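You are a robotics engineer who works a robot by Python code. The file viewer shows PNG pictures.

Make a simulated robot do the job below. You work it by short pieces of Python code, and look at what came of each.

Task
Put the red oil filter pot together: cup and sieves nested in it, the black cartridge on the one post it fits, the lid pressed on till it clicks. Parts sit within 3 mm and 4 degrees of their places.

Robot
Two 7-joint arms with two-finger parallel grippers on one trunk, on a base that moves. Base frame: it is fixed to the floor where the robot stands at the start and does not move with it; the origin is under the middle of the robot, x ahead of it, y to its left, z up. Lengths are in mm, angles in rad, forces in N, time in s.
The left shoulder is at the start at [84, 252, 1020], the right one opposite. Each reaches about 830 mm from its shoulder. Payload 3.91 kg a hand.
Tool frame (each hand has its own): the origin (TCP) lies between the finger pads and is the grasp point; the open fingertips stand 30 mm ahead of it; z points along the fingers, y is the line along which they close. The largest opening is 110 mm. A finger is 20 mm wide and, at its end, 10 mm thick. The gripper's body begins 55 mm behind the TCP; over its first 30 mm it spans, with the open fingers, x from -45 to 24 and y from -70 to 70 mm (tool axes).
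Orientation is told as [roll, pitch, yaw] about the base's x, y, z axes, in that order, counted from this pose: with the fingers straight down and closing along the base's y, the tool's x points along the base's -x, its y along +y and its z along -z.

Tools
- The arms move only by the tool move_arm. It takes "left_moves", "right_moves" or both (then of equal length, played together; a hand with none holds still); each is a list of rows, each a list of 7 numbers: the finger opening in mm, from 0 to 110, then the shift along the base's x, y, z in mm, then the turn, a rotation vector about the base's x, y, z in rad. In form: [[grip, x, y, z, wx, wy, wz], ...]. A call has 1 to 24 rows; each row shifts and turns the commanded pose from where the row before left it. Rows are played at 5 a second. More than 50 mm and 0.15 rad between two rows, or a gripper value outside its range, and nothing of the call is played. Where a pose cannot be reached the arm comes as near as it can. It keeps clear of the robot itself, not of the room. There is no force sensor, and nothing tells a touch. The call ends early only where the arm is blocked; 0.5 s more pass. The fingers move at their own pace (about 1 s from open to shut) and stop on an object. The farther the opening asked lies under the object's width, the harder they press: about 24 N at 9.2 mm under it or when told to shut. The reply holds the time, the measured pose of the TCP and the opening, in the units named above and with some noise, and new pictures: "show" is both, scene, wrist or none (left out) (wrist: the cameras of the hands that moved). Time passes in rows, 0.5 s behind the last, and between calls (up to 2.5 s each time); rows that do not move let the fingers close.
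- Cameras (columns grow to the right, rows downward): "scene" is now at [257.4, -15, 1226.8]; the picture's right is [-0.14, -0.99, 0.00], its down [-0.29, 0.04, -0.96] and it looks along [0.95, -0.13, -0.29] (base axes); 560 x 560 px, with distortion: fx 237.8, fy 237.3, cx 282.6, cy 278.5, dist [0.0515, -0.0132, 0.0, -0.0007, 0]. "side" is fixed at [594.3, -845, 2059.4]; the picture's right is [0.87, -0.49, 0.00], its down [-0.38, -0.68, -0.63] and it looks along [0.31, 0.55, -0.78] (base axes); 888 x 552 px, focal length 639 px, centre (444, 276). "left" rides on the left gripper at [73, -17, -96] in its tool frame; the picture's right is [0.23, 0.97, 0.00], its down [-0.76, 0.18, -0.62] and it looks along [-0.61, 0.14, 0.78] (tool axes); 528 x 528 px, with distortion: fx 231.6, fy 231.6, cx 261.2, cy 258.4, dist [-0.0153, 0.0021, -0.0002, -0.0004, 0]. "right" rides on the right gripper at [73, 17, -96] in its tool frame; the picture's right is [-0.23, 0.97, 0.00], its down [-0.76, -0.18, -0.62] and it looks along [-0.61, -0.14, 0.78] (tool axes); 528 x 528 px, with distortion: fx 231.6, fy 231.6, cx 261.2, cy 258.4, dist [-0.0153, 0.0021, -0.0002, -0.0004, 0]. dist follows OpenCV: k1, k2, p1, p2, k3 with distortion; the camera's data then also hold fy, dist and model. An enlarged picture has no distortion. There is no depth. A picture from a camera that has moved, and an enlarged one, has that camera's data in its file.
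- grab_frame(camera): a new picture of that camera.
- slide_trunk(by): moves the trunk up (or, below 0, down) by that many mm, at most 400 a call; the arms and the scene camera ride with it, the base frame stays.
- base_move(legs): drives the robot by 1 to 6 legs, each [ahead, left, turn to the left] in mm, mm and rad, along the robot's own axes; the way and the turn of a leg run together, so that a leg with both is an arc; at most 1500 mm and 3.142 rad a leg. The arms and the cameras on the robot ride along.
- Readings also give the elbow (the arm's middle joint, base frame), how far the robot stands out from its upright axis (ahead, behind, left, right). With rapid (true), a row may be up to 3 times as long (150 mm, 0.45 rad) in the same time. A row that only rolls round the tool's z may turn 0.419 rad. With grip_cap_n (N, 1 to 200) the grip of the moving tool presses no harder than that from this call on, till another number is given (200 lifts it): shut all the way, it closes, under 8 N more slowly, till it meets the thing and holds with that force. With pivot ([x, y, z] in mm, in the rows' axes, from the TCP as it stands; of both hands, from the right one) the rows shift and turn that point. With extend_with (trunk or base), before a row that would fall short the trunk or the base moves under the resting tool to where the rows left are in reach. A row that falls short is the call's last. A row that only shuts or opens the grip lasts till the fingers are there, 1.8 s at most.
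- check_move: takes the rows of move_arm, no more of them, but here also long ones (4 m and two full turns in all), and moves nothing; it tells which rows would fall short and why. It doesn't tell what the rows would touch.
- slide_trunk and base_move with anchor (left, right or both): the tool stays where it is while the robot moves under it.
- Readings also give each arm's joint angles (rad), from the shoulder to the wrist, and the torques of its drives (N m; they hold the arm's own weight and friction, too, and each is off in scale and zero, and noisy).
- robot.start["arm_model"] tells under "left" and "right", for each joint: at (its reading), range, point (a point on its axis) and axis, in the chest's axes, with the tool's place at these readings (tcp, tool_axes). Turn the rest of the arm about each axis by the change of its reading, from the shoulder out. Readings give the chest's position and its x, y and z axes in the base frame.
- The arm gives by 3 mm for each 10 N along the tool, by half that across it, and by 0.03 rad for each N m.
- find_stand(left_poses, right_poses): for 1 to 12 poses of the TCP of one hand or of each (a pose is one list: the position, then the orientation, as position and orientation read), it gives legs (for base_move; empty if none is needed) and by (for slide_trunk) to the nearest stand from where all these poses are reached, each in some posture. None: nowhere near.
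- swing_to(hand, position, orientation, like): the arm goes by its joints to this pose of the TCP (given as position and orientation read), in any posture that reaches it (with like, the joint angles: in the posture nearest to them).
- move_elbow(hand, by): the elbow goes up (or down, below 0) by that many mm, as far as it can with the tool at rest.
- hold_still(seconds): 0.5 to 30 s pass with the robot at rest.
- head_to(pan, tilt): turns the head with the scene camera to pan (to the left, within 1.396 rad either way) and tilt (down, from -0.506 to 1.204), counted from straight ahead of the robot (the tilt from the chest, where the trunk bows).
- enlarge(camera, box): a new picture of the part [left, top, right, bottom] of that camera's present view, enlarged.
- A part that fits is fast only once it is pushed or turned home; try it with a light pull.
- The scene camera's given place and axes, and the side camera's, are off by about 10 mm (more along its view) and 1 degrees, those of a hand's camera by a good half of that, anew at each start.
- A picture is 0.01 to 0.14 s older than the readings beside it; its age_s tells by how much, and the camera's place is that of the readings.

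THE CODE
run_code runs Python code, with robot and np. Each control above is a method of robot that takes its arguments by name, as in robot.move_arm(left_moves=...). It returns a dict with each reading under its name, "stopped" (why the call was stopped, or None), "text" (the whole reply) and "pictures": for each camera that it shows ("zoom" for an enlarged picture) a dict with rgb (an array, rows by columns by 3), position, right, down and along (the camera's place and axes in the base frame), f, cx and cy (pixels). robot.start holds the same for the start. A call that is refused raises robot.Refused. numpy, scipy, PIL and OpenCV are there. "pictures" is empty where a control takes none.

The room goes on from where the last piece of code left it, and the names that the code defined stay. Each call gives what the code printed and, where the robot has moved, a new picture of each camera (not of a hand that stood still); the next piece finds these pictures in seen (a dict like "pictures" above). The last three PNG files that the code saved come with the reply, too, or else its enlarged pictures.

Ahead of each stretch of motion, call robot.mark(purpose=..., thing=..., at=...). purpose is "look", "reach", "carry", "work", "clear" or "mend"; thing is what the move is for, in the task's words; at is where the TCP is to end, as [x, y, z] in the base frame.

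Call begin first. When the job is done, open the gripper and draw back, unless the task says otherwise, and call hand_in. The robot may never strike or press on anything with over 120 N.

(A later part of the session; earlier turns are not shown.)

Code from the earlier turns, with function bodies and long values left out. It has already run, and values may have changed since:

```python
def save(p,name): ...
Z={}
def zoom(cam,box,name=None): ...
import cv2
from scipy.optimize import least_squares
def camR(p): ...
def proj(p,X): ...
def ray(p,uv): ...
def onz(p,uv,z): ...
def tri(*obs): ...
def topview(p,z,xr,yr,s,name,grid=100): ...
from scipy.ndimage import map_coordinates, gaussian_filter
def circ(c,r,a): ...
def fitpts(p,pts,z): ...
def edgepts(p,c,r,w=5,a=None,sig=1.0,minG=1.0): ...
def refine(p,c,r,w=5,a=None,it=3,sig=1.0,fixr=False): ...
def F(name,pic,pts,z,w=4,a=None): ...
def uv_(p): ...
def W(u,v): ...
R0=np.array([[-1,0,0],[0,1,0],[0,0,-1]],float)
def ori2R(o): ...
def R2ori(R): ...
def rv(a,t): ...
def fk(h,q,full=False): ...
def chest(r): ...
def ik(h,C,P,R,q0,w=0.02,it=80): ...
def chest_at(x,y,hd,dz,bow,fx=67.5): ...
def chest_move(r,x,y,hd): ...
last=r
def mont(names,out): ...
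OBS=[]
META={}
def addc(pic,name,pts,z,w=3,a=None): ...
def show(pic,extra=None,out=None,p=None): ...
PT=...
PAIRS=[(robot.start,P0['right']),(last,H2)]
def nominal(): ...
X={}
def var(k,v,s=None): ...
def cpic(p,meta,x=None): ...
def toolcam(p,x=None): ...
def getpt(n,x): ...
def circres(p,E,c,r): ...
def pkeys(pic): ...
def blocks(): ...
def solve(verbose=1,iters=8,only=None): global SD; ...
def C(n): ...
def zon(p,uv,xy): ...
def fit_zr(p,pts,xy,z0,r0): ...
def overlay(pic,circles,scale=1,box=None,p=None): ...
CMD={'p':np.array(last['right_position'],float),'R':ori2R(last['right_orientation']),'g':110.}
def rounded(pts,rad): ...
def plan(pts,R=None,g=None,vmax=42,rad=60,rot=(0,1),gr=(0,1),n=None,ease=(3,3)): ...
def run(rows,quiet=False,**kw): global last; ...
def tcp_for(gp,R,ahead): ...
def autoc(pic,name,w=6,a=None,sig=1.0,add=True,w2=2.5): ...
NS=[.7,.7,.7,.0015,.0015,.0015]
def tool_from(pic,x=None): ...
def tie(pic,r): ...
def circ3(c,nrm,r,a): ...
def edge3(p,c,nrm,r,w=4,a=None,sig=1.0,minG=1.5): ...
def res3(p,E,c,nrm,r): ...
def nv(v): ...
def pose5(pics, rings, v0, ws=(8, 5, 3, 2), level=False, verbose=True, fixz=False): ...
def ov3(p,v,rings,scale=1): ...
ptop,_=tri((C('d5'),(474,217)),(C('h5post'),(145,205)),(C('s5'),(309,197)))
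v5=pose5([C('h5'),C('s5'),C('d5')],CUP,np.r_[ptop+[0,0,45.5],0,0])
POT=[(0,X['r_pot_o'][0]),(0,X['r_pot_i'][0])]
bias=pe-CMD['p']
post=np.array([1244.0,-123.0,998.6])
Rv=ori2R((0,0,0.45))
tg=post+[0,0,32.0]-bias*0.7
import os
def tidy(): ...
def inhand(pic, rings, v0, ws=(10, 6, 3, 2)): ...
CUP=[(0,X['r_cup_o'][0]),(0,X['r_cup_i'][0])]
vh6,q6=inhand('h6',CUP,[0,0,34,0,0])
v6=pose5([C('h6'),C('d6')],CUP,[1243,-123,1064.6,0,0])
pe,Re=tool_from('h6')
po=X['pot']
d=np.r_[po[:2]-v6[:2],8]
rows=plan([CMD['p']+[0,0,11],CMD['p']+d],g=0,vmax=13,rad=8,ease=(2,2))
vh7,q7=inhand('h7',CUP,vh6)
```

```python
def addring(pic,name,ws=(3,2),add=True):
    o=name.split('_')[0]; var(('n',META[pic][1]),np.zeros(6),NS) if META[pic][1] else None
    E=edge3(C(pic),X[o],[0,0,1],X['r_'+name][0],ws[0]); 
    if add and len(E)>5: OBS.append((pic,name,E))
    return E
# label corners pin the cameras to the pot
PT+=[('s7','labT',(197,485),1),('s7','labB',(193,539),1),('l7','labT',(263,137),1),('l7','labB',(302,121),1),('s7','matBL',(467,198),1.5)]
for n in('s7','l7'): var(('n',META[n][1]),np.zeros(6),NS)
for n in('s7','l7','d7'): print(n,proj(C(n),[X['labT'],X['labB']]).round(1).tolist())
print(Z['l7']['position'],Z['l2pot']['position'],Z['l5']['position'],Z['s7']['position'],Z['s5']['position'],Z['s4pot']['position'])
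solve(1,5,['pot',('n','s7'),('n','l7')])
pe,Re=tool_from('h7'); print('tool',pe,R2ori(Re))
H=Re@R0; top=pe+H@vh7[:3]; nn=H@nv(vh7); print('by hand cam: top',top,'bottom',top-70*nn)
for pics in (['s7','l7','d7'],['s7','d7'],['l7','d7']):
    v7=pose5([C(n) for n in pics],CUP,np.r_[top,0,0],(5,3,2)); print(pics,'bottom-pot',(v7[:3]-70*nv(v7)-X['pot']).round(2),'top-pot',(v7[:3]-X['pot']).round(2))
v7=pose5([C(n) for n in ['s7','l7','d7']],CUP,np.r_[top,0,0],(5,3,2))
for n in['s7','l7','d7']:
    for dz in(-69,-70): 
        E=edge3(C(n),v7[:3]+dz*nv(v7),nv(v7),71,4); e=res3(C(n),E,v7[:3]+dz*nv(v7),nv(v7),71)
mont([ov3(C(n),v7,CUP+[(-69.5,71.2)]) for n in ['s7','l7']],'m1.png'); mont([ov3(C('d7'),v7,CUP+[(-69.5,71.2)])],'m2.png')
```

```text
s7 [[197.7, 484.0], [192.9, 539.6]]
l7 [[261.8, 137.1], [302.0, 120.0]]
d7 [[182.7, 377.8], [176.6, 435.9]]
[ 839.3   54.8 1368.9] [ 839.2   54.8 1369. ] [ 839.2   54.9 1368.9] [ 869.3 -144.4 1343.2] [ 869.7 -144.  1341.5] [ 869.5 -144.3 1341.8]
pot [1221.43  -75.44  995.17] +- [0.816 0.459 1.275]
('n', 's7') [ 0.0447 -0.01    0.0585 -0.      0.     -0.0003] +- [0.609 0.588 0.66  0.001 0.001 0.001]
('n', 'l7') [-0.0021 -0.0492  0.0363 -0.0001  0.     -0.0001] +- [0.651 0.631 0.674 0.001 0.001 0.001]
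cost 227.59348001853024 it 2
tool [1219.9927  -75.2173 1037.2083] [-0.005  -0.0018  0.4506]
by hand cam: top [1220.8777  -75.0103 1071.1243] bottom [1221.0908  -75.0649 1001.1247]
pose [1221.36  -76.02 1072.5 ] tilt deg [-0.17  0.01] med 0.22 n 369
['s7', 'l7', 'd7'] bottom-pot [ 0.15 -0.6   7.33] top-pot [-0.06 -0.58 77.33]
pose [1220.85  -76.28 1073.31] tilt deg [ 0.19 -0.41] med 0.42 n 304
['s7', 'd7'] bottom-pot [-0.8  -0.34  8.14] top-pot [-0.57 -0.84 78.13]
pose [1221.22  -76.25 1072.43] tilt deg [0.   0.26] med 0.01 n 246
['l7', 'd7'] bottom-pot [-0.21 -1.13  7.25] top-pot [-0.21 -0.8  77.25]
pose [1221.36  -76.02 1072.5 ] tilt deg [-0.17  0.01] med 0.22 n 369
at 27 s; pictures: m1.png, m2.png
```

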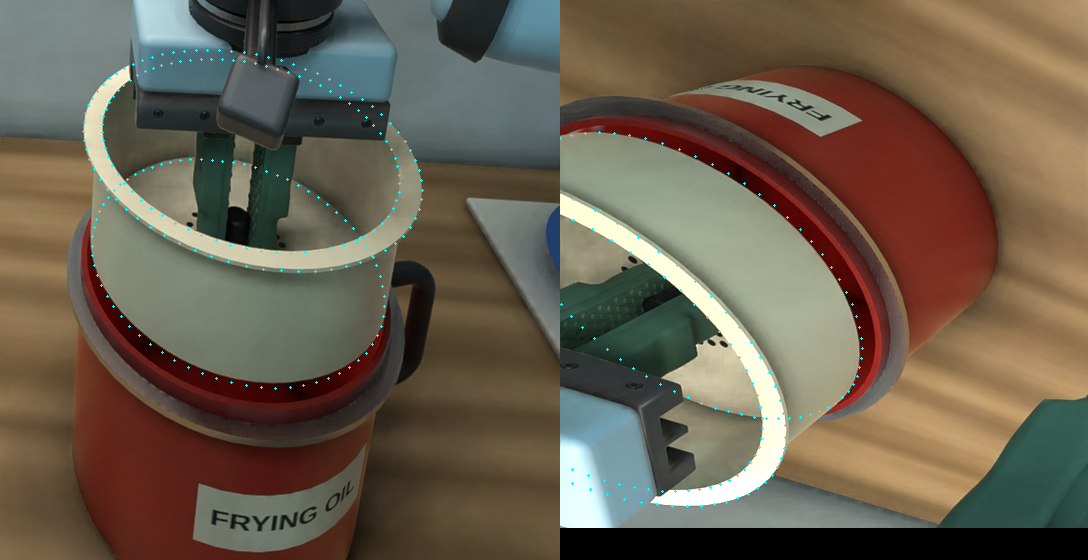

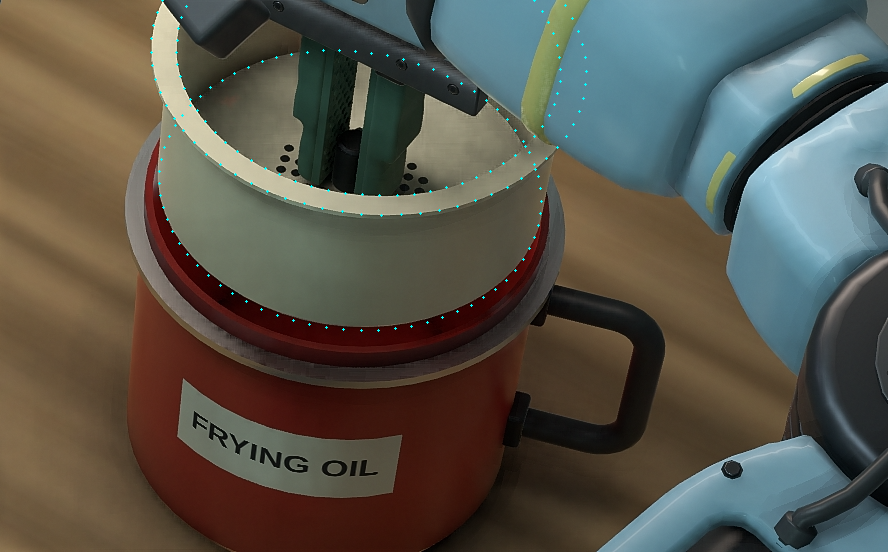

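```python
robot.mark(purpose='carry',thing='cup',at=list(CMD['p']-[0,0,75]))
r=run(plan([CMD['p']+[0.1,0.6,-3],CMD['p']+[0.1,0.6,-18]],g=0,vmax=7,rad=2,ease=(1,0)))
z=zoom('right',[40,40,490,490]); Z['t']=z; vh,q=inhand('t',CUP,vh7)
ok=abs(r['right_position'][2]-CMD['p'][2])<4 and np.abs(vh[:3]-vh7[:3]).max()<1.5
print(ok)
if ok:
    r=run(plan([CMD['p']+[0,0,-57]],g=0,vmax=16,ease=(1,3)))
    PAIRS.append((last,seen['right']))
    Z['h8']=zoom('right',[40,40,490,490]); META['h8']=('right','r8',None); tie('h8',last)
    vh8,q8=inhand('h8',CUP,vh7)
    zoom('side',[470,205,618,297],'d8'); META['d8']=('side',None,None); Z['s8']=zoom('scene',[280,335,440,495]); META['s8']=('scene','s7',None); Z['l8']=zoom('left',[0,110,150,260]); META['l8']=('left','l7',None)
    v8=pose5([C(n) for n in ['l8','d8']],CUP,np.r_[X['pot']+[0,0,2.5],0,0],(5,3,2)); print(v8[:3]-X['pot'])
    mont(['s8','l8'],'m1.png')
```

```text
t 28.5 rows 4 pos [1220.2, -74.6, 1021.1] ori [-0.005, -0.002, 0.452] w 13.2 | meas-cmd [-2.2  0.8  0.1] [-0.004 -0.004  0.002] 
 q [2.225, 0.585, -1.578, 1.574, -1.428, 1.662, -1.95] tau [25.89, 0.1, 12.44, -0.24, 0.03, -0.16, -0.06] elbow [1211.8, -380.9, 1179.1] chest [719.4, -239.3, 1139.4]
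pose [ 0.94 -0.4  34.39] tilt deg [-0.77 -0.16] med 0.31 n 169
True
t 30.0 rows 6 pos [1221.0, -75.4, 963.6] ori [-0.005, -0.002, 0.452] w 13.2 | meas-cmd [-1.4 -0.  -0.4] [-0.004 -0.004  0.002] 
 q [2.131, 0.599, -1.613, 1.606, -1.508, 1.576, -1.937] tau [25.84, -0.64, 12.77, -0.05, 0.04, -0.19, -0.07] elbow [1216.6, -386.0, 1150.4] chest [719.4, -239.3, 1139.4]
pose [ 0.95 -0.37 33.9 ] tilt deg [-0.06 -0.18] med 0.16 n 163
pose [1221.8   -75.91  998.27] tilt deg [0.01 0.37] med 0.2 n 310
[ 0.3718 -0.464   3.0945]
at 30 s; pictures: scene, right, side, d8.png, m1.png
```

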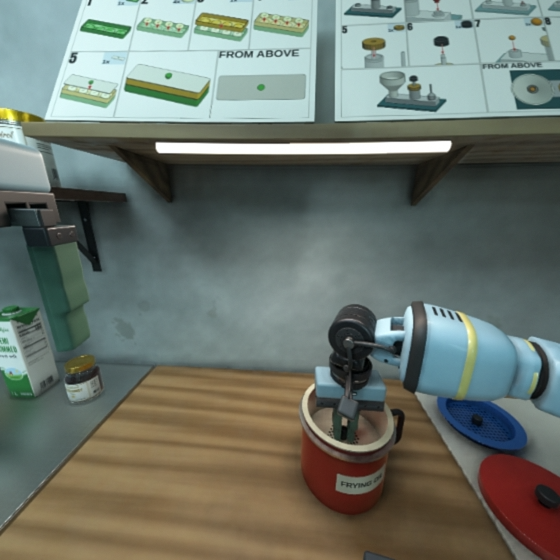

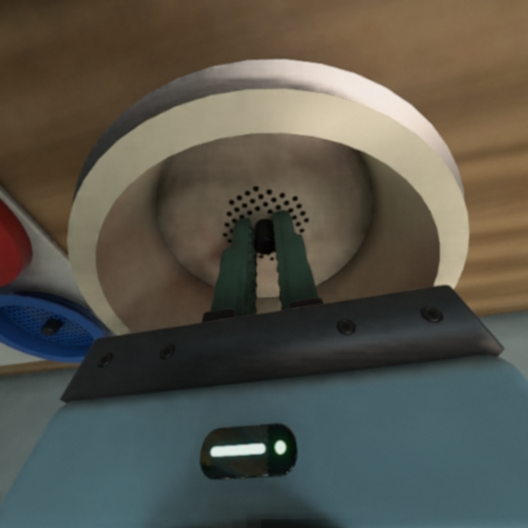

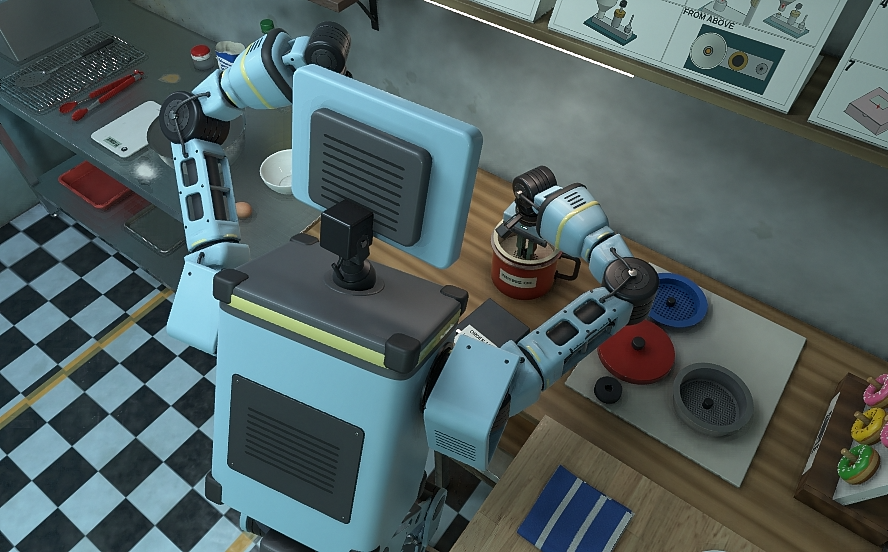

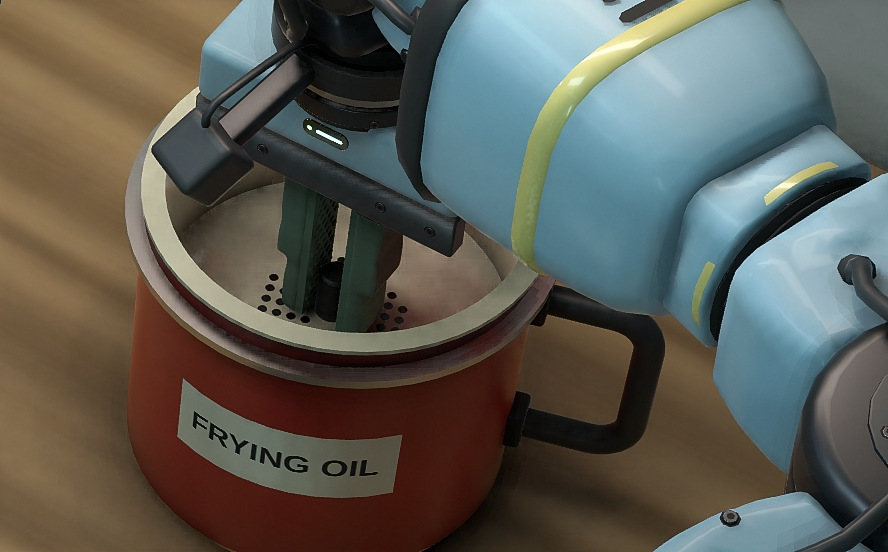

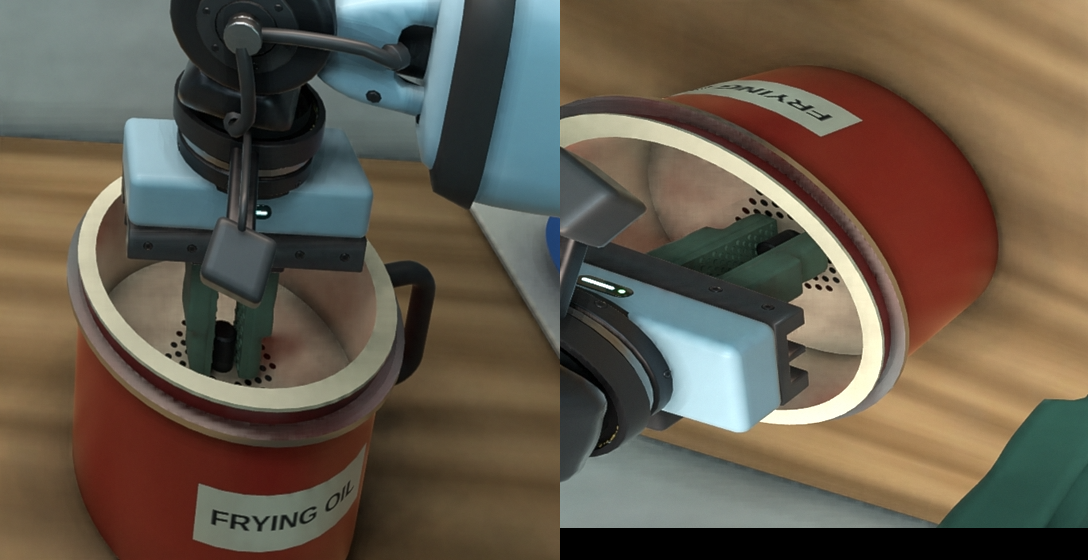

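```python
robot.mark(purpose='clear',thing='cup',at=list(CMD['p']-[0,0,1]))
r=run([[0,0,0,-1,0,0,0],[34,0,0,0,0,0,0]])
ca=X['cart']; BIAS=np.array([-1.5,0.2,-0.4])
tg=np.r_[ca[:2],ca[2]+14.5]-BIAS
Rc=ori2R((0.003,0.003,0.42))
rows=plan([np.r_[CMD['p'][:2],1085],np.r_[tg[:2]+[5,90],1060],np.r_[tg[:2],990],tg],Rc,76,vmax=40,rad=[45,60,50],gr=(0.2,0.6),ease=(3,4))
print(len(rows),robot.check_move(right_moves=rows)['text']); print((CMD['p']+np.cumsum(np.array(rows)[:,1:4],0)).round(0).tolist())
robot.mark(purpose='reach',thing='black cartridge',at=list(tg))
r=run(rows+[[0,0,0,0,0,0,0]])
PAIRS.append((last,seen['right']))
Z['h9']=zoom('right',[170,120,360,310]); META['h9']=('right','r9',None); tie('h9',last)
Z['d9']=zoom('side',[470,205,618,297]); META['d9']=('side',None,None); Z['s9']=zoom('scene',[280,360,440,520]); META['s9']=('scene','s9',None); Z['l9']=zoom('left',[0,110,150,260]); META['l9']=('left','l7',None)
mont(['h9','s9','l9'],'m1.png'); mont(['d9'],'m2.png')
```

```text
t 30.7 rows 2 pos [1221.4, -74.2, 962.2] ori [-0.005, -0.004, 0.452] w 34.3 | meas-cmd [-1.   1.2 -0.8] [-0.003 -0.006  0.002] 
 q [2.129, 0.599, -1.613, 1.606, -1.51, 1.573, -1.939] tau [24.5, -0.3, 11.49, 0.08, 0.04, -0.03, -0.06] elbow [1216.6, -386.0, 1150.4] chest [719.2, -239.3, 1139.4]
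18 every row is in reach
[[1222.0, -75.0, 973.0], [1222.0, -75.0, 992.0], [1222.0, -75.0, 1021.0], [1222.0, -78.0, 1060.0], [1221.0, -108.0, 1081.0], [1219.0, -147.0, 1078.0], [1217.0, -185.0, 1075.0], [1215.0, -224.0, 1071.0], [1213.0, -262.0, 1067.0], [1210.0, -301.0, 1063.0], [1208.0, -338.0, 1052.0], [1207.0, -372.0, 1034.0], [1205.0, -403.0, 1010.0], [1204.0, -423.0, 977.0], [1203.0, -429.0, 947.0], [1203.0, -430.0, 923.0], [1203.0, -430.0, 908.0], [1203.0, -430.0, 900.0]]
t 35.7 rows 19 pos [1201.7, -429.8, 899.4] ori [0.0, -0.001, 0.421] w 54.6 | meas-cmd [-1.7 -0.1 -0.7] [-0.001 -0.005  0.001] 
 q [2.039, 1.723, -1.674, 2.3, -1.653, 1.477, -2.334] tau [6.7, -0.1, 9.81, 1.01, 0.08, -0.1, -0.04] elbow [1069.2, -707.8, 1118.2] chest [719.8, -237.5, 1132.7]
at 36 s; pictures: scene, right, side, m1.png, m2.png
```

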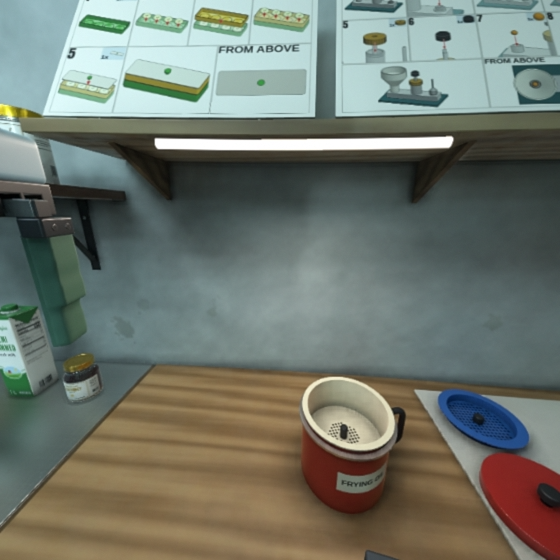

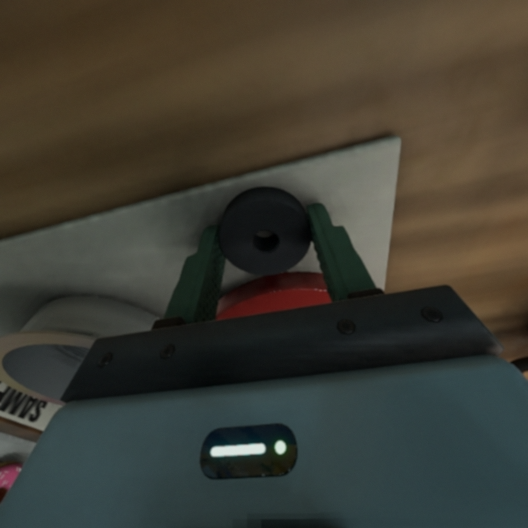

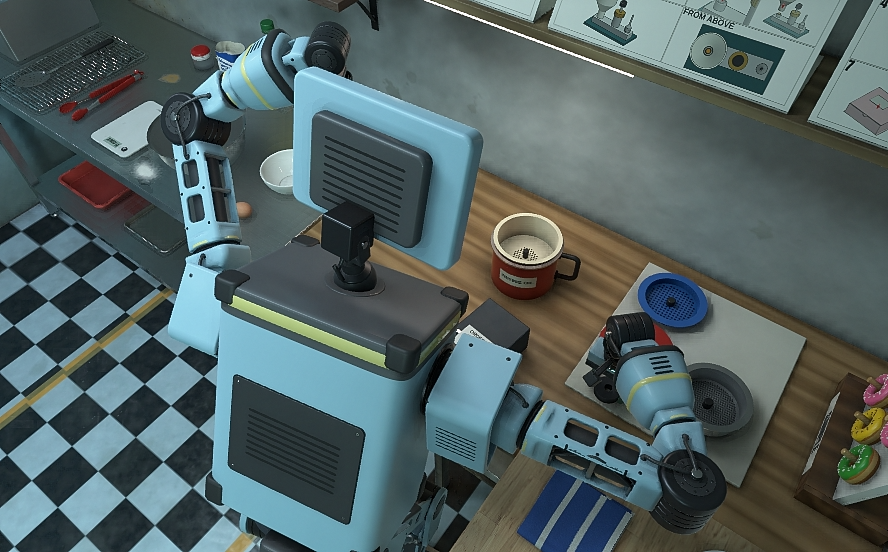

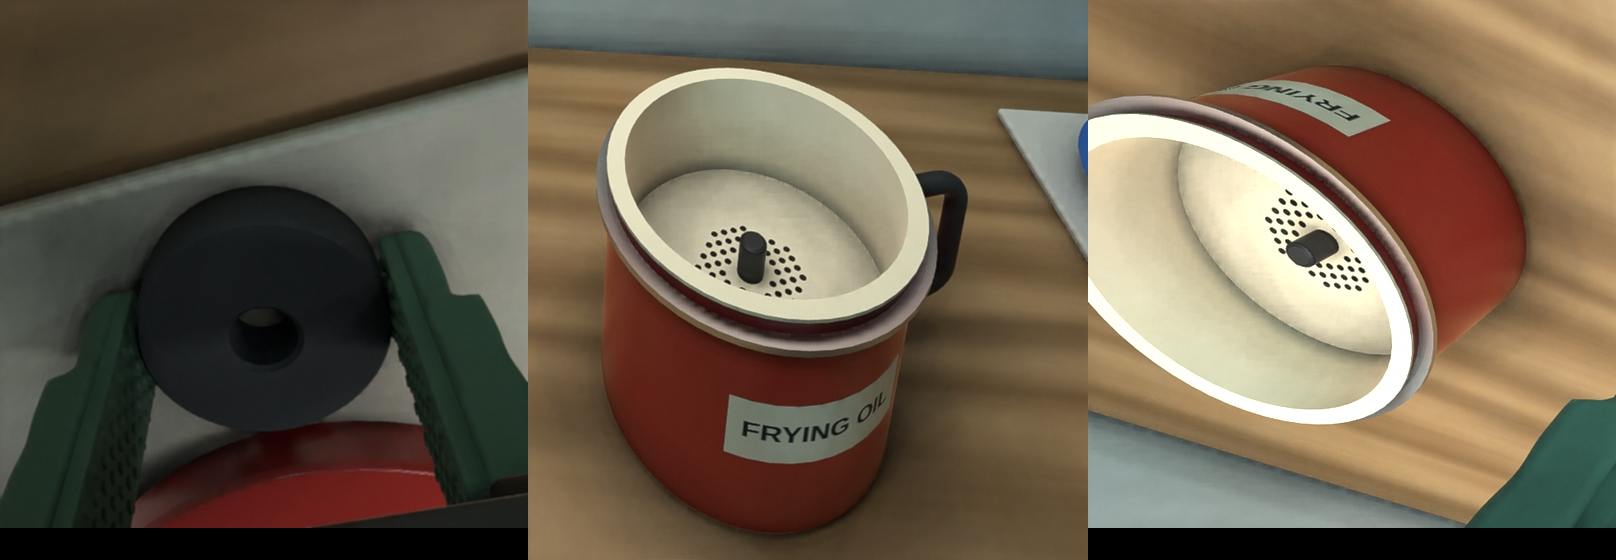

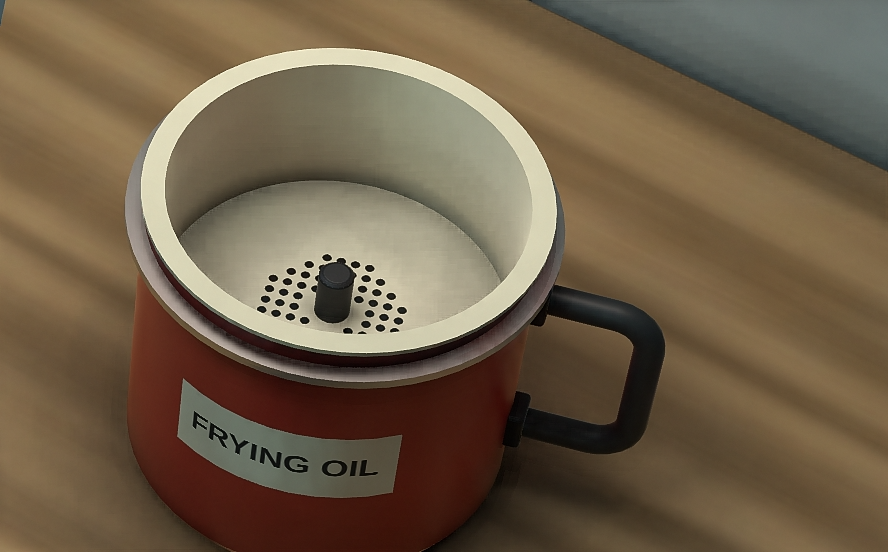

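```python
PT+=[('s9','labT',(201,394),1),('s9','labB',(196,450),1),('s9','matBL',(471,110),1.5)]
var(('n','s9'),np.zeros(6),NS); solve(1,4,['pot',('n','s9')])
v9=pose5([C(n) for n in ['l9','d9']],CUP,np.r_[X['pot']+[0,0,2.5],0,0],(5,3,2)); print(v9[:3]-X['pot'])
v9=pose5([C(n) for n in ['l9','d9','s9']],CUP,v9,(3,2)); print(v9[:3]-X['pot'])
print('post top',tri((C('d9'),(337,275)),(C('l9'),(211,255)),(C('s9'),(225,242))))
def bright(pic,g=0.55):
    Z[pic+'b']=dict(Z[pic]); Z[pic+'b']['rgb']=(255*(Z[pic]['rgb']/255.)**g).astype(np.uint8); META[pic+'b']=META[pic]; return pic+'b'
b=bright('h9')
CART=[(0,27.3),(0,7.8)]
vc9,q9=inhand(b,CART+[(-19,27.3)],[0,0,-14.5,0,0],(6,4,2))
mont([ov3(q9,vc9,CART+[(-19,27.3)],2)],'m1.png')
```

```text
pot [1221.43  -75.44  995.17] +- [0.816 0.459 1.275]
('n', 's9') [-0.2552  0.0627 -0.0657 -0.      0.0001  0.0002] +- [0.6   0.573 0.655 0.001 0.001 0.001]
cost 237.08175061803348 it 1
pose [1221.78  -75.56  997.36] tilt deg [0.11 0.14] med 0.25 n 485
[ 0.3466 -0.1206  2.1869]
pose [1221.92  -75.33  997.19] tilt deg [0.13 0.09] med 0.28 n 761
[0.4873 0.105  2.0201]
post top (array([1222. ,  -75.4,  952. ]), array([0.3, 0.4, 0.6]))
pose [  0.68  -0.28 -15.71] tilt deg [-1.3 -0.2] med 0.44 n 186
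at 36 s; pictures: m1.png
```

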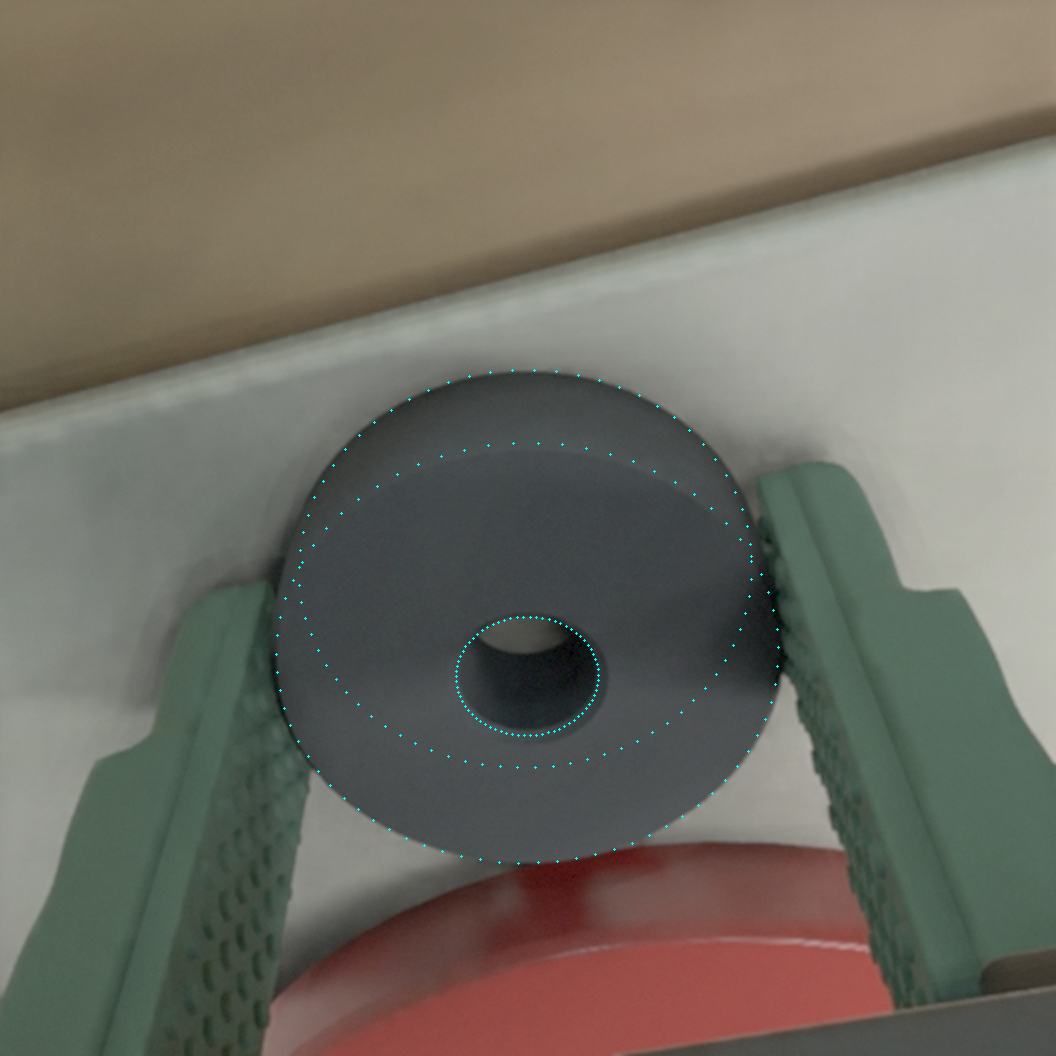

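```python
PO=np.array([1221.9,-75.4])
H=CMD['R']@R0; offc=H@np.array([0.7,-0.3,0])
hov=np.r_[PO-offc[:2],952+8+34.5]-BIAS
rows=plan([np.r_[CMD['p'][:2],1000],np.r_[CMD['p'][:2]+[5,120],1080],np.r_[hov[:2],1090],hov],None,0,vmax=38,rad=[50,60,45],ease=(3,4))
print(len(rows),robot.check_move(right_moves=rows)['text']); print((CMD['p']+np.cumsum(np.array(rows)[:,1:4],0)).round(0).tolist())
robot.mark(purpose='carry',thing='black cartridge',at=list(hov-[0,0,29]))
r=run(rows)
PAIRS.append((last,seen['right']))
Z['h10']=zoom('right',[170,120,360,310]); META['h10']=('right','r10',None); tie('h10',last); Z['h10w']=zoom('right',[90,50,440,400]); META['h10w']=META['h10']
Z['d10']=zoom('side',[470,205,618,297]); META['d10']=('side',None,None); Z['s10']=zoom('scene',[280,360,440,520]); META['s10']=('scene','s10',None); Z['l10']=zoom('left',[0,110,150,260]); META['l10']=('left','l7',None)
mont(['h10','s10','l10'],'m1.png'); mont(['d10','h10w'],'m2.png')
```

```text
18 every row is in reach
[[1203.0, -430.0, 910.0], [1203.0, -430.0, 928.0], [1203.0, -429.0, 957.0], [1204.0, -420.0, 993.0], [1205.0, -397.0, 1022.0], [1206.0, -366.0, 1043.0], [1208.0, -333.0, 1062.0], [1209.0, -298.0, 1075.0], [1211.0, -261.0, 1082.0], [1214.0, -224.0, 1084.0], [1216.0, -186.0, 1085.0], [1218.0, -149.0, 1087.0], [1220.0, -111.0, 1088.0], [1222.0, -80.0, 1069.0], [1223.0, -76.0, 1040.0], [1223.0, -76.0, 1017.0], [1223.0, -76.0, 1002.0], [1223.0, -76.0, 995.0]]
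t 39.6 rows 18 pos [1219.9, -74.6, 995.1] ori [0.0, -0.001, 0.421] w 54.6 | meas-cmd [-2.7  1.   0.2] [-0.001 -0.005  0.001] 
 q [2.206, 0.595, -1.597, 1.597, -1.449, 1.625, -1.913] tau [25.44, 0.0, 12.32, 0.11, 0.04, -0.18, -0.02] elbow [1214.6, -381.7, 1165.7] chest [720.2, -238.3, 1131.6]
at 40 s; pictures: scene, right, side, m1.png, m2.png
```

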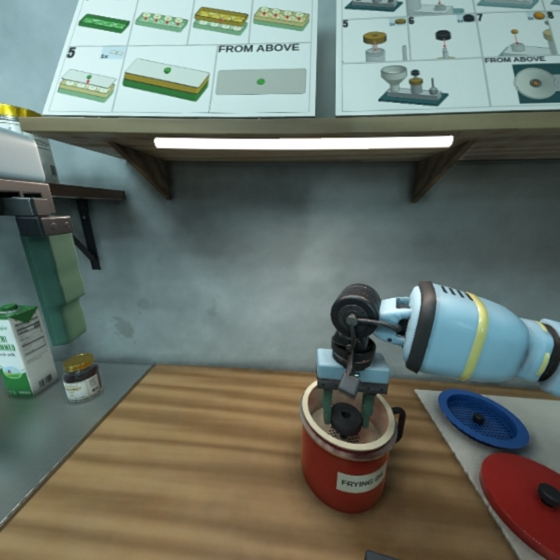

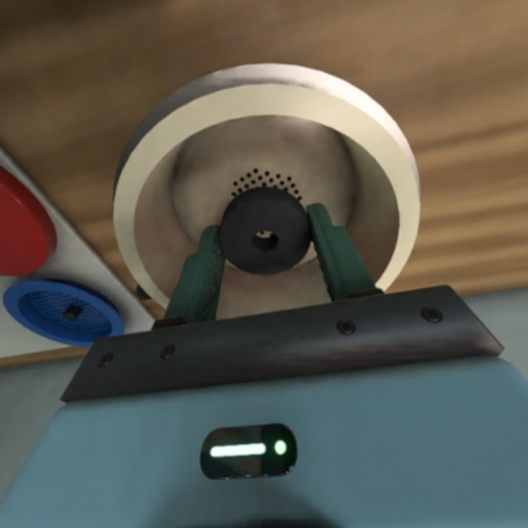

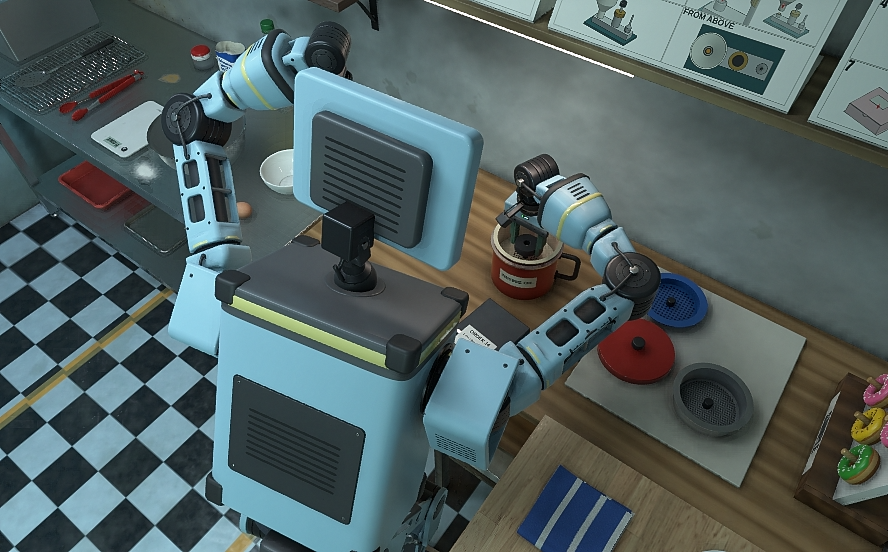

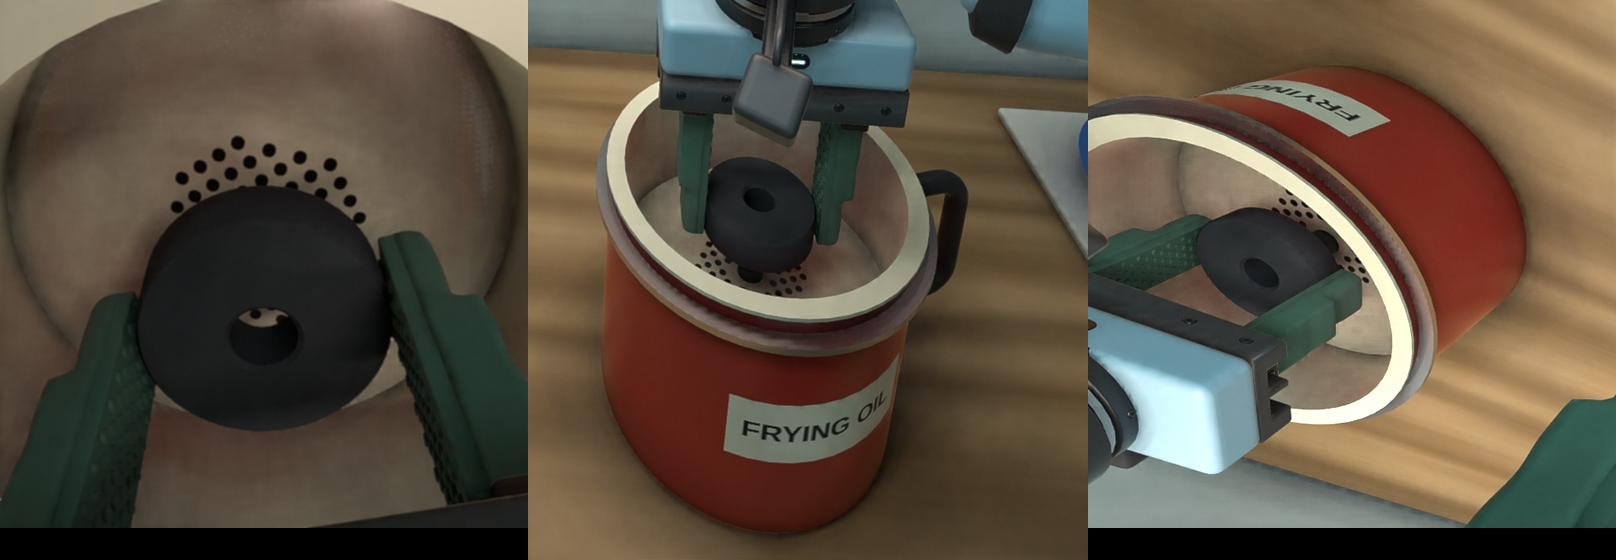

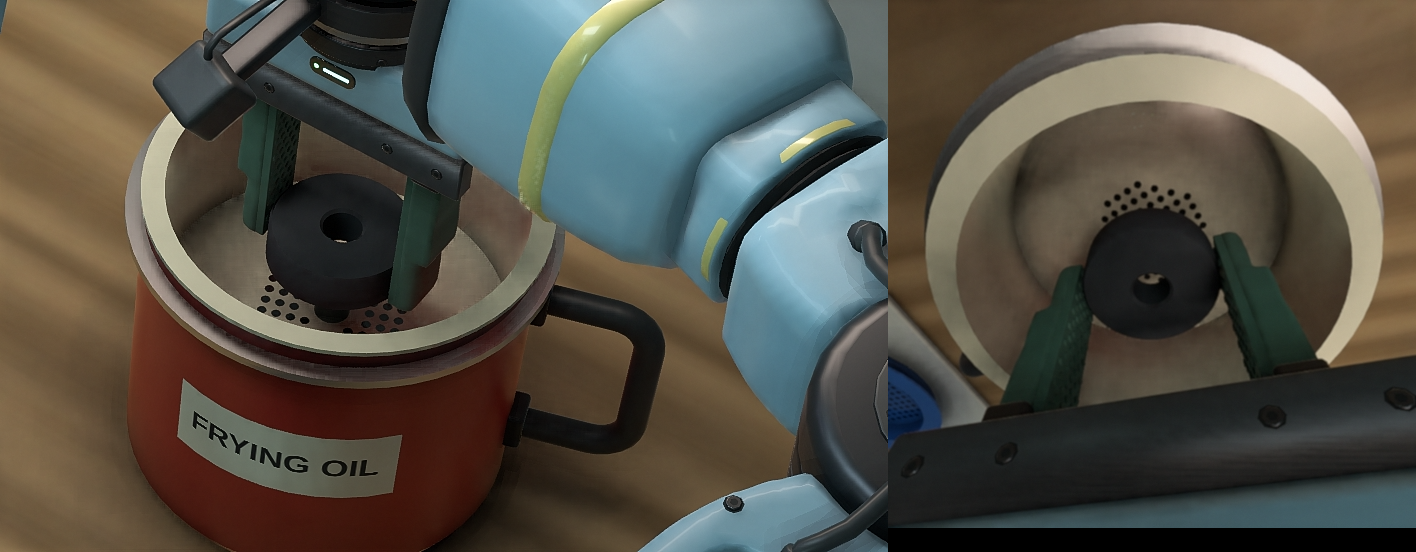

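```python
vcup,qw=inhand('h10w',CUP,[0,0,2.5,0,0])
vc10,q10=inhand(bright('h10'),CART+[(-19,27.3)],vc9,(4,2))
axis_at=lambda v,z: v[:3]+nv(v)*(z-v[2])/nv(v)[2]
print('post top in hand frame',axis_at(vcup,vcup[2]-45.3),'cart',vc10[:3])
Z['s10']['position'],Z['s9']['position']
META['s10']=('scene','s9',None); Z['s10'].update({k:Z['s9'][k] for k in('position','right','down','along')})
print('scene check',pose5([C('s10')],CUP,v9,(3,2),level=True,fixz=True)[:3]-v9[:3])
pics=[C(bright(n)) for n in('d10','l10','s10')]
for ps in (pics[:2],pics):
    vw=pose5(ps,CART+[(-19,27.3)],np.r_[PO,979.5,0,0],(4,3,2),level=True); print(vw[:2]-PO)
print('hole centre',tri((C('d10'),(341,226)),(C('l10'),(172,272))))
mont([ov3(p,vw,CART+[(-19,27.3)],2)[a:a+500,b:b+500] for p,(a,b) in zip(pics,[(250,420),(300,100),(180,210)])],'m1.png')
```

```text
pose [ 1.33 -0.03  1.32] tilt deg [ 0.03 -0.03] med 0.03 n 183
pose [  0.54  -0.14 -15.59] tilt deg [-1.1  0.2] med 0.51 n 225
post top in hand frame [  1.3051  -0.0035 -43.9849] cart [  0.5369  -0.141  -15.5859]
pose [1222.58  -74.88  997.19] tilt deg [-0. -0.] med 0.22 n 213
scene check [0.6609 0.4484 0.001 ]
pose [1220.67  -76.23  980.61] tilt deg [-0. -0.] med 0.53 n 459
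[-1.2284 -0.8331]
pose [1220.45  -75.89  981.29] tilt deg [-0.  0.] med 0.73 n 716
[-1.4465 -0.4914]
hole centre (array([1220. ,  -76.4,  981.5]), array([0.2, 0.2]))
at 40 s; pictures: m1.png
```

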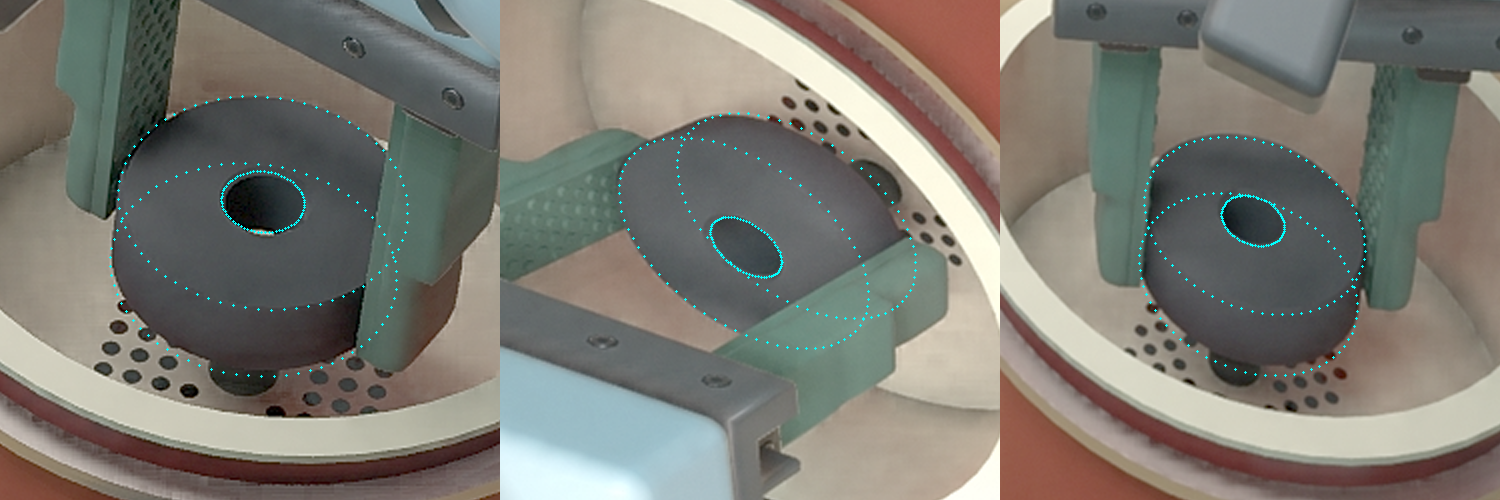

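```python
for h in (15,16,17,18):
    print('h',h); vw=pose5(pics[:2],CART+[(-h,27.4)],np.r_[PO-[1.3,.7],980.5,0,0],(3,2),level=True); vc=pose5([q10],CART+[(-h,27.4)],vc10*[1,1,1,0,0],(3,2),level=True)
```

```text
h 15
pose [1220.52  -76.25  980.69] tilt deg [ 0. -0.] med 0.63 n 472
pose [ -0.23   0.21 -14.45] tilt deg [-0.  0.] med 0.56 n 188
h 16
pose [1220.58  -76.28  980.64] tilt deg [ 0. -0.] med 0.48 n 494
pose [ -0.4    0.25 -14.32] tilt deg [-0.  0.] med 0.6 n 206
h 17
pose [1220.58  -76.14  980.92] tilt deg [-0. -0.] med 0.71 n 486
pose [ -0.17   0.16 -14.5 ] tilt deg [-0.  0.] med 0.43 n 214
h 18
pose [1220.72  -76.22  980.57] tilt deg [-0.  0.] med 0.59 n 456
pose [  0.25   0.03 -14.85] tilt deg [-0.  0.] med 0.48 n 209
at 40 s; pictures: none, as the robot has not moved
```

```python
robot.mark(purpose='carry',thing='black cartridge',at=list(CMD['p']+[1.4,.65,-33.5]))
r=run(plan([CMD['p']+[1.4,0.65,-4],CMD['p']+[1.4,0.65,-33.3]],g=0,vmax=6.5,rad=2,ease=(1,2)))
Z['h11']=zoom('right',[170,120,360,310]); Z['h11w']=zoom('right',[40,40,490,490]); META['h11']=META['h11w']=('right','r11',None)
Z['d11']=zoom('side',[470,205,618,297]); META['d11']=('side',None,None); Z['l11']=zoom('left',[0,110,150,260]); META['l11']=('left','l7',None)
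vcup,qw=inhand('h11w',CUP,[0,0,34.5,0,0]); q=inhand(bright('h11'),CART+[(-17,27.4)],[-.2,.15,-14.5,0,0],(3,2))
vw=pose5([C(bright(n)) for n in('d11','l11')],CART,np.r_[PO,948,0,0],(4,3,2),level=True); print(vw[:2]-PO)
mont(['h11b','l11','d11'],'m1.png')
```

```text
t 41.2 rows 7 pos [1222.9, -73.7, 963.2] ori [0.0, -0.001, 0.421] w 54.6 | meas-cmd [-1.1  1.3  1.6] [-0.001 -0.005  0.001] 
 q [2.162, 0.597, -1.634, 1.599, -1.485, 1.564, -1.918] tau [22.71, -0.81, 10.14, -0.3, 0.01, -0.08, -0.01] elbow [1214.3, -383.4, 1152.4] chest [721.2, -237.4, 1133.8]
pose [-0.41 -0.29 33.9 ] tilt deg [-0.37 -0.06] med 0.22 n 167
pose [ -0.23   0.23 -14.7 ] tilt deg [-0.68  0.71] med 0.31 n 240
pose [1222.2   -75.05  949.56] tilt deg [-0.  0.] med 0.51 n 346
[0.2998 0.3474]
at 41 s; pictures: scene, right, side, m1.png
```

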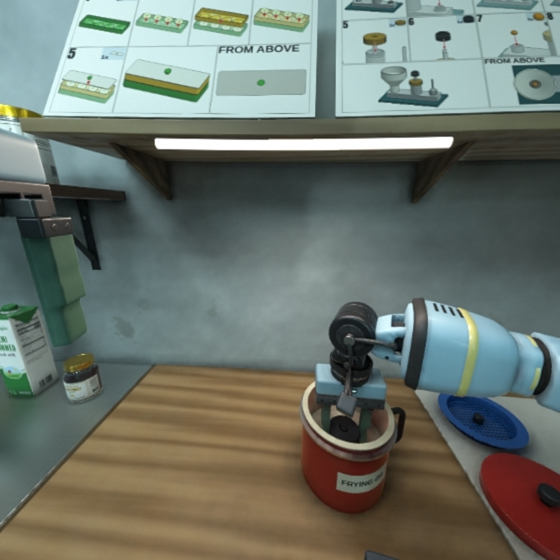

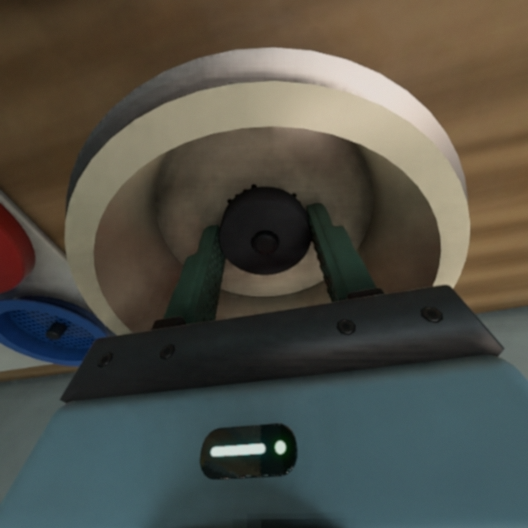

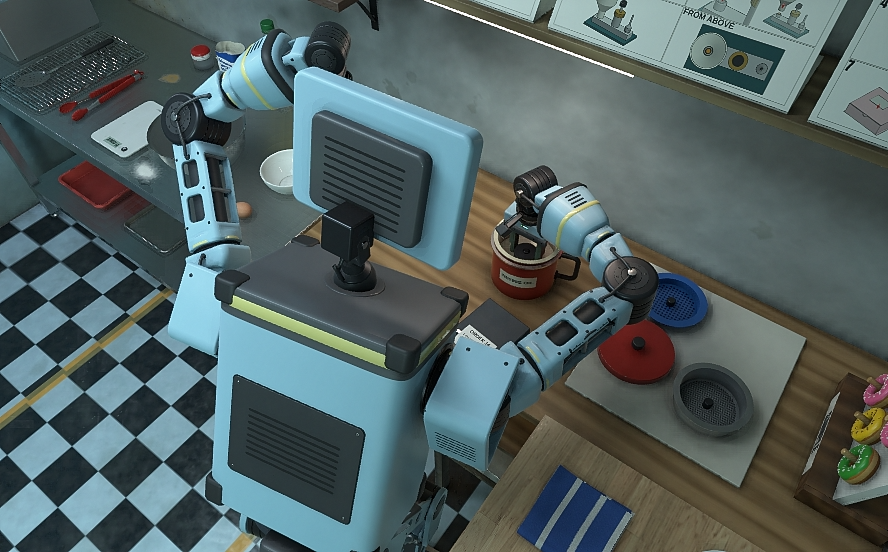

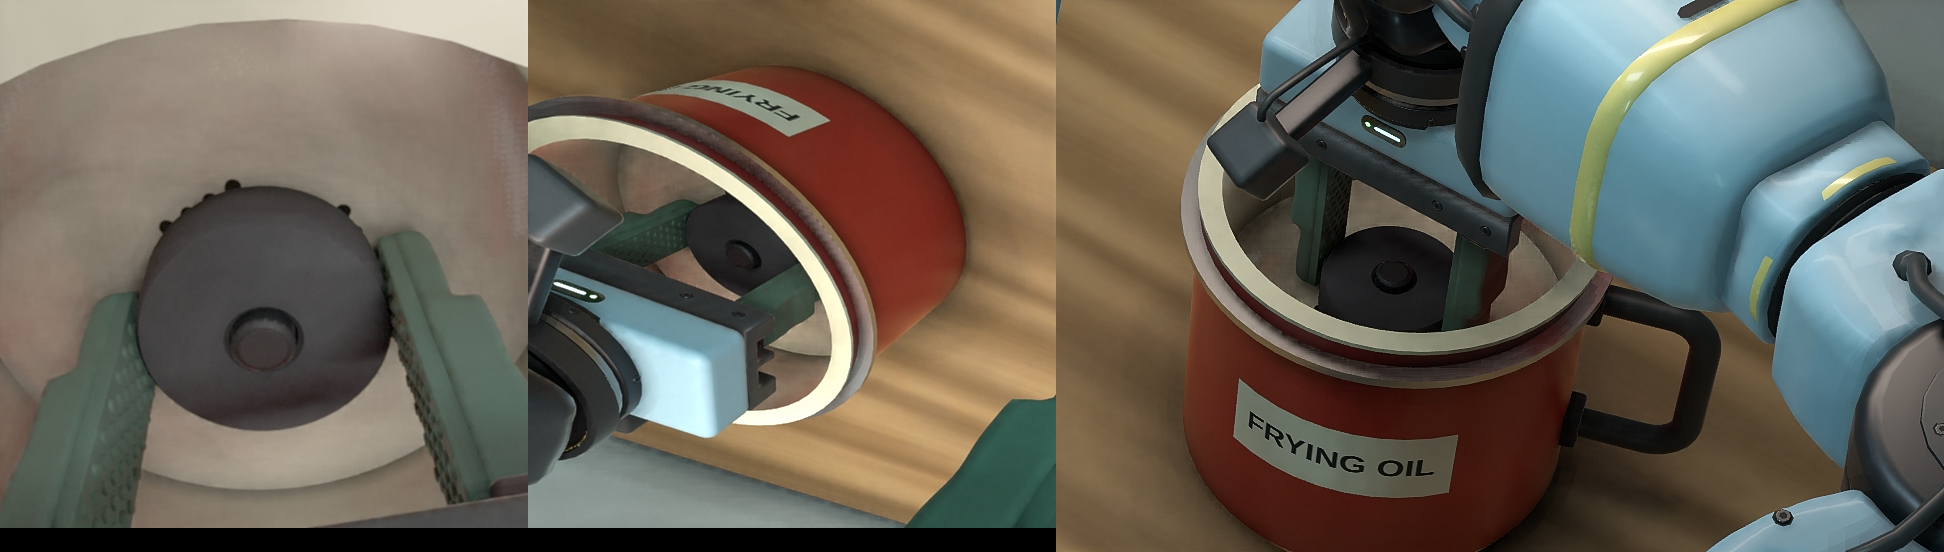

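```python
g=X['grey']; print('grey',g,SD['grey'],'knob top',zon(C('grey0'),(415,298),g),'base',fit_zr(C('grey0'),[(372,315),(405,345),(430,332),(382,337)],g,868,9))
print('grey floor',[ (z,np.round(circres(C('grey0'),np.array([(245,190),(350,157),(450,180),(540,245),(596,370)],float),np.r_[g[:2],z],X['r_grey_i'][0]),1)) for z in (867,868,869,870,871)])
b=X['blue']; print('blue',b,'knob top',zon(C('blue0'),(431,271),b),'base',fit_zr(C('blue0'),[(397,290),(425,314),(447,302),(405,307)],b,868,9))
print('blue floor',[ (z,np.round(circres(C('blue0'),np.array([(300,189),(380,171),(450,180),(520,213)],float),np.r_[b[:2],z],X['r_blue_i'][0]),1)) for z in (867,868,869,870,871)])
print('cart',X['cart'],'cup',X['cup'])
mont([overlay('grey0',[(g-[0,0,42],X['r_grey_i'][0]),(g-[0,0,42],9.7),(g-[0,0,26],9.7),(g-[0,0,44],67.2)]),overlay('blue0',[(b-[0,0,20.5],X['r_blue_i'][0]),(b-[0,0,20.5],9.7),(b-[0,0,5],9.7)])],'m1.png')
```

```text
grey [1360.6051 -553.517   911.1411] [0.8416 0.5118 1.3221] knob top (np.float64(887.1), np.float64(0.2)) base (np.float64(871.9), np.float64(19.9), np.float64(1.6))
grey floor [(867, array([-3.3, -3.3, -2.8, -2.5, -3. ])), (868, array([-2.7, -1.8, -1.2, -0.9, -2. ])), (869, array([-2.2, -0.4,  0.5,  0.8, -0.9])), (870, array([-1.6,  1.1,  2.2,  2.5,  0.1])), (871, array([-1. ,  2.5,  3.9,  4.2,  1.2]))]
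blue [1470.3954 -316.5383  889.7383] knob top (np.float64(884.9), np.float64(0.2)) base (np.float64(870.7), np.float64(19.5), np.float64(2.2))
blue floor [(867, array([-8. , -4.6, -5.8, -7.6])), (868, array([-7. , -3.1, -4.1, -6. ])), (869, array([-6. , -1.5, -2.4, -4.3])), (870, array([-5. ,  0. , -0.6, -2.6])), (871, array([-4. ,  1.6,  1.1, -0.9]))]
cart [1201.9312 -429.5023  885.2076] cup [1551.3311 -488.5042  936.524 ]
at 41 s; pictures: m1.png
```

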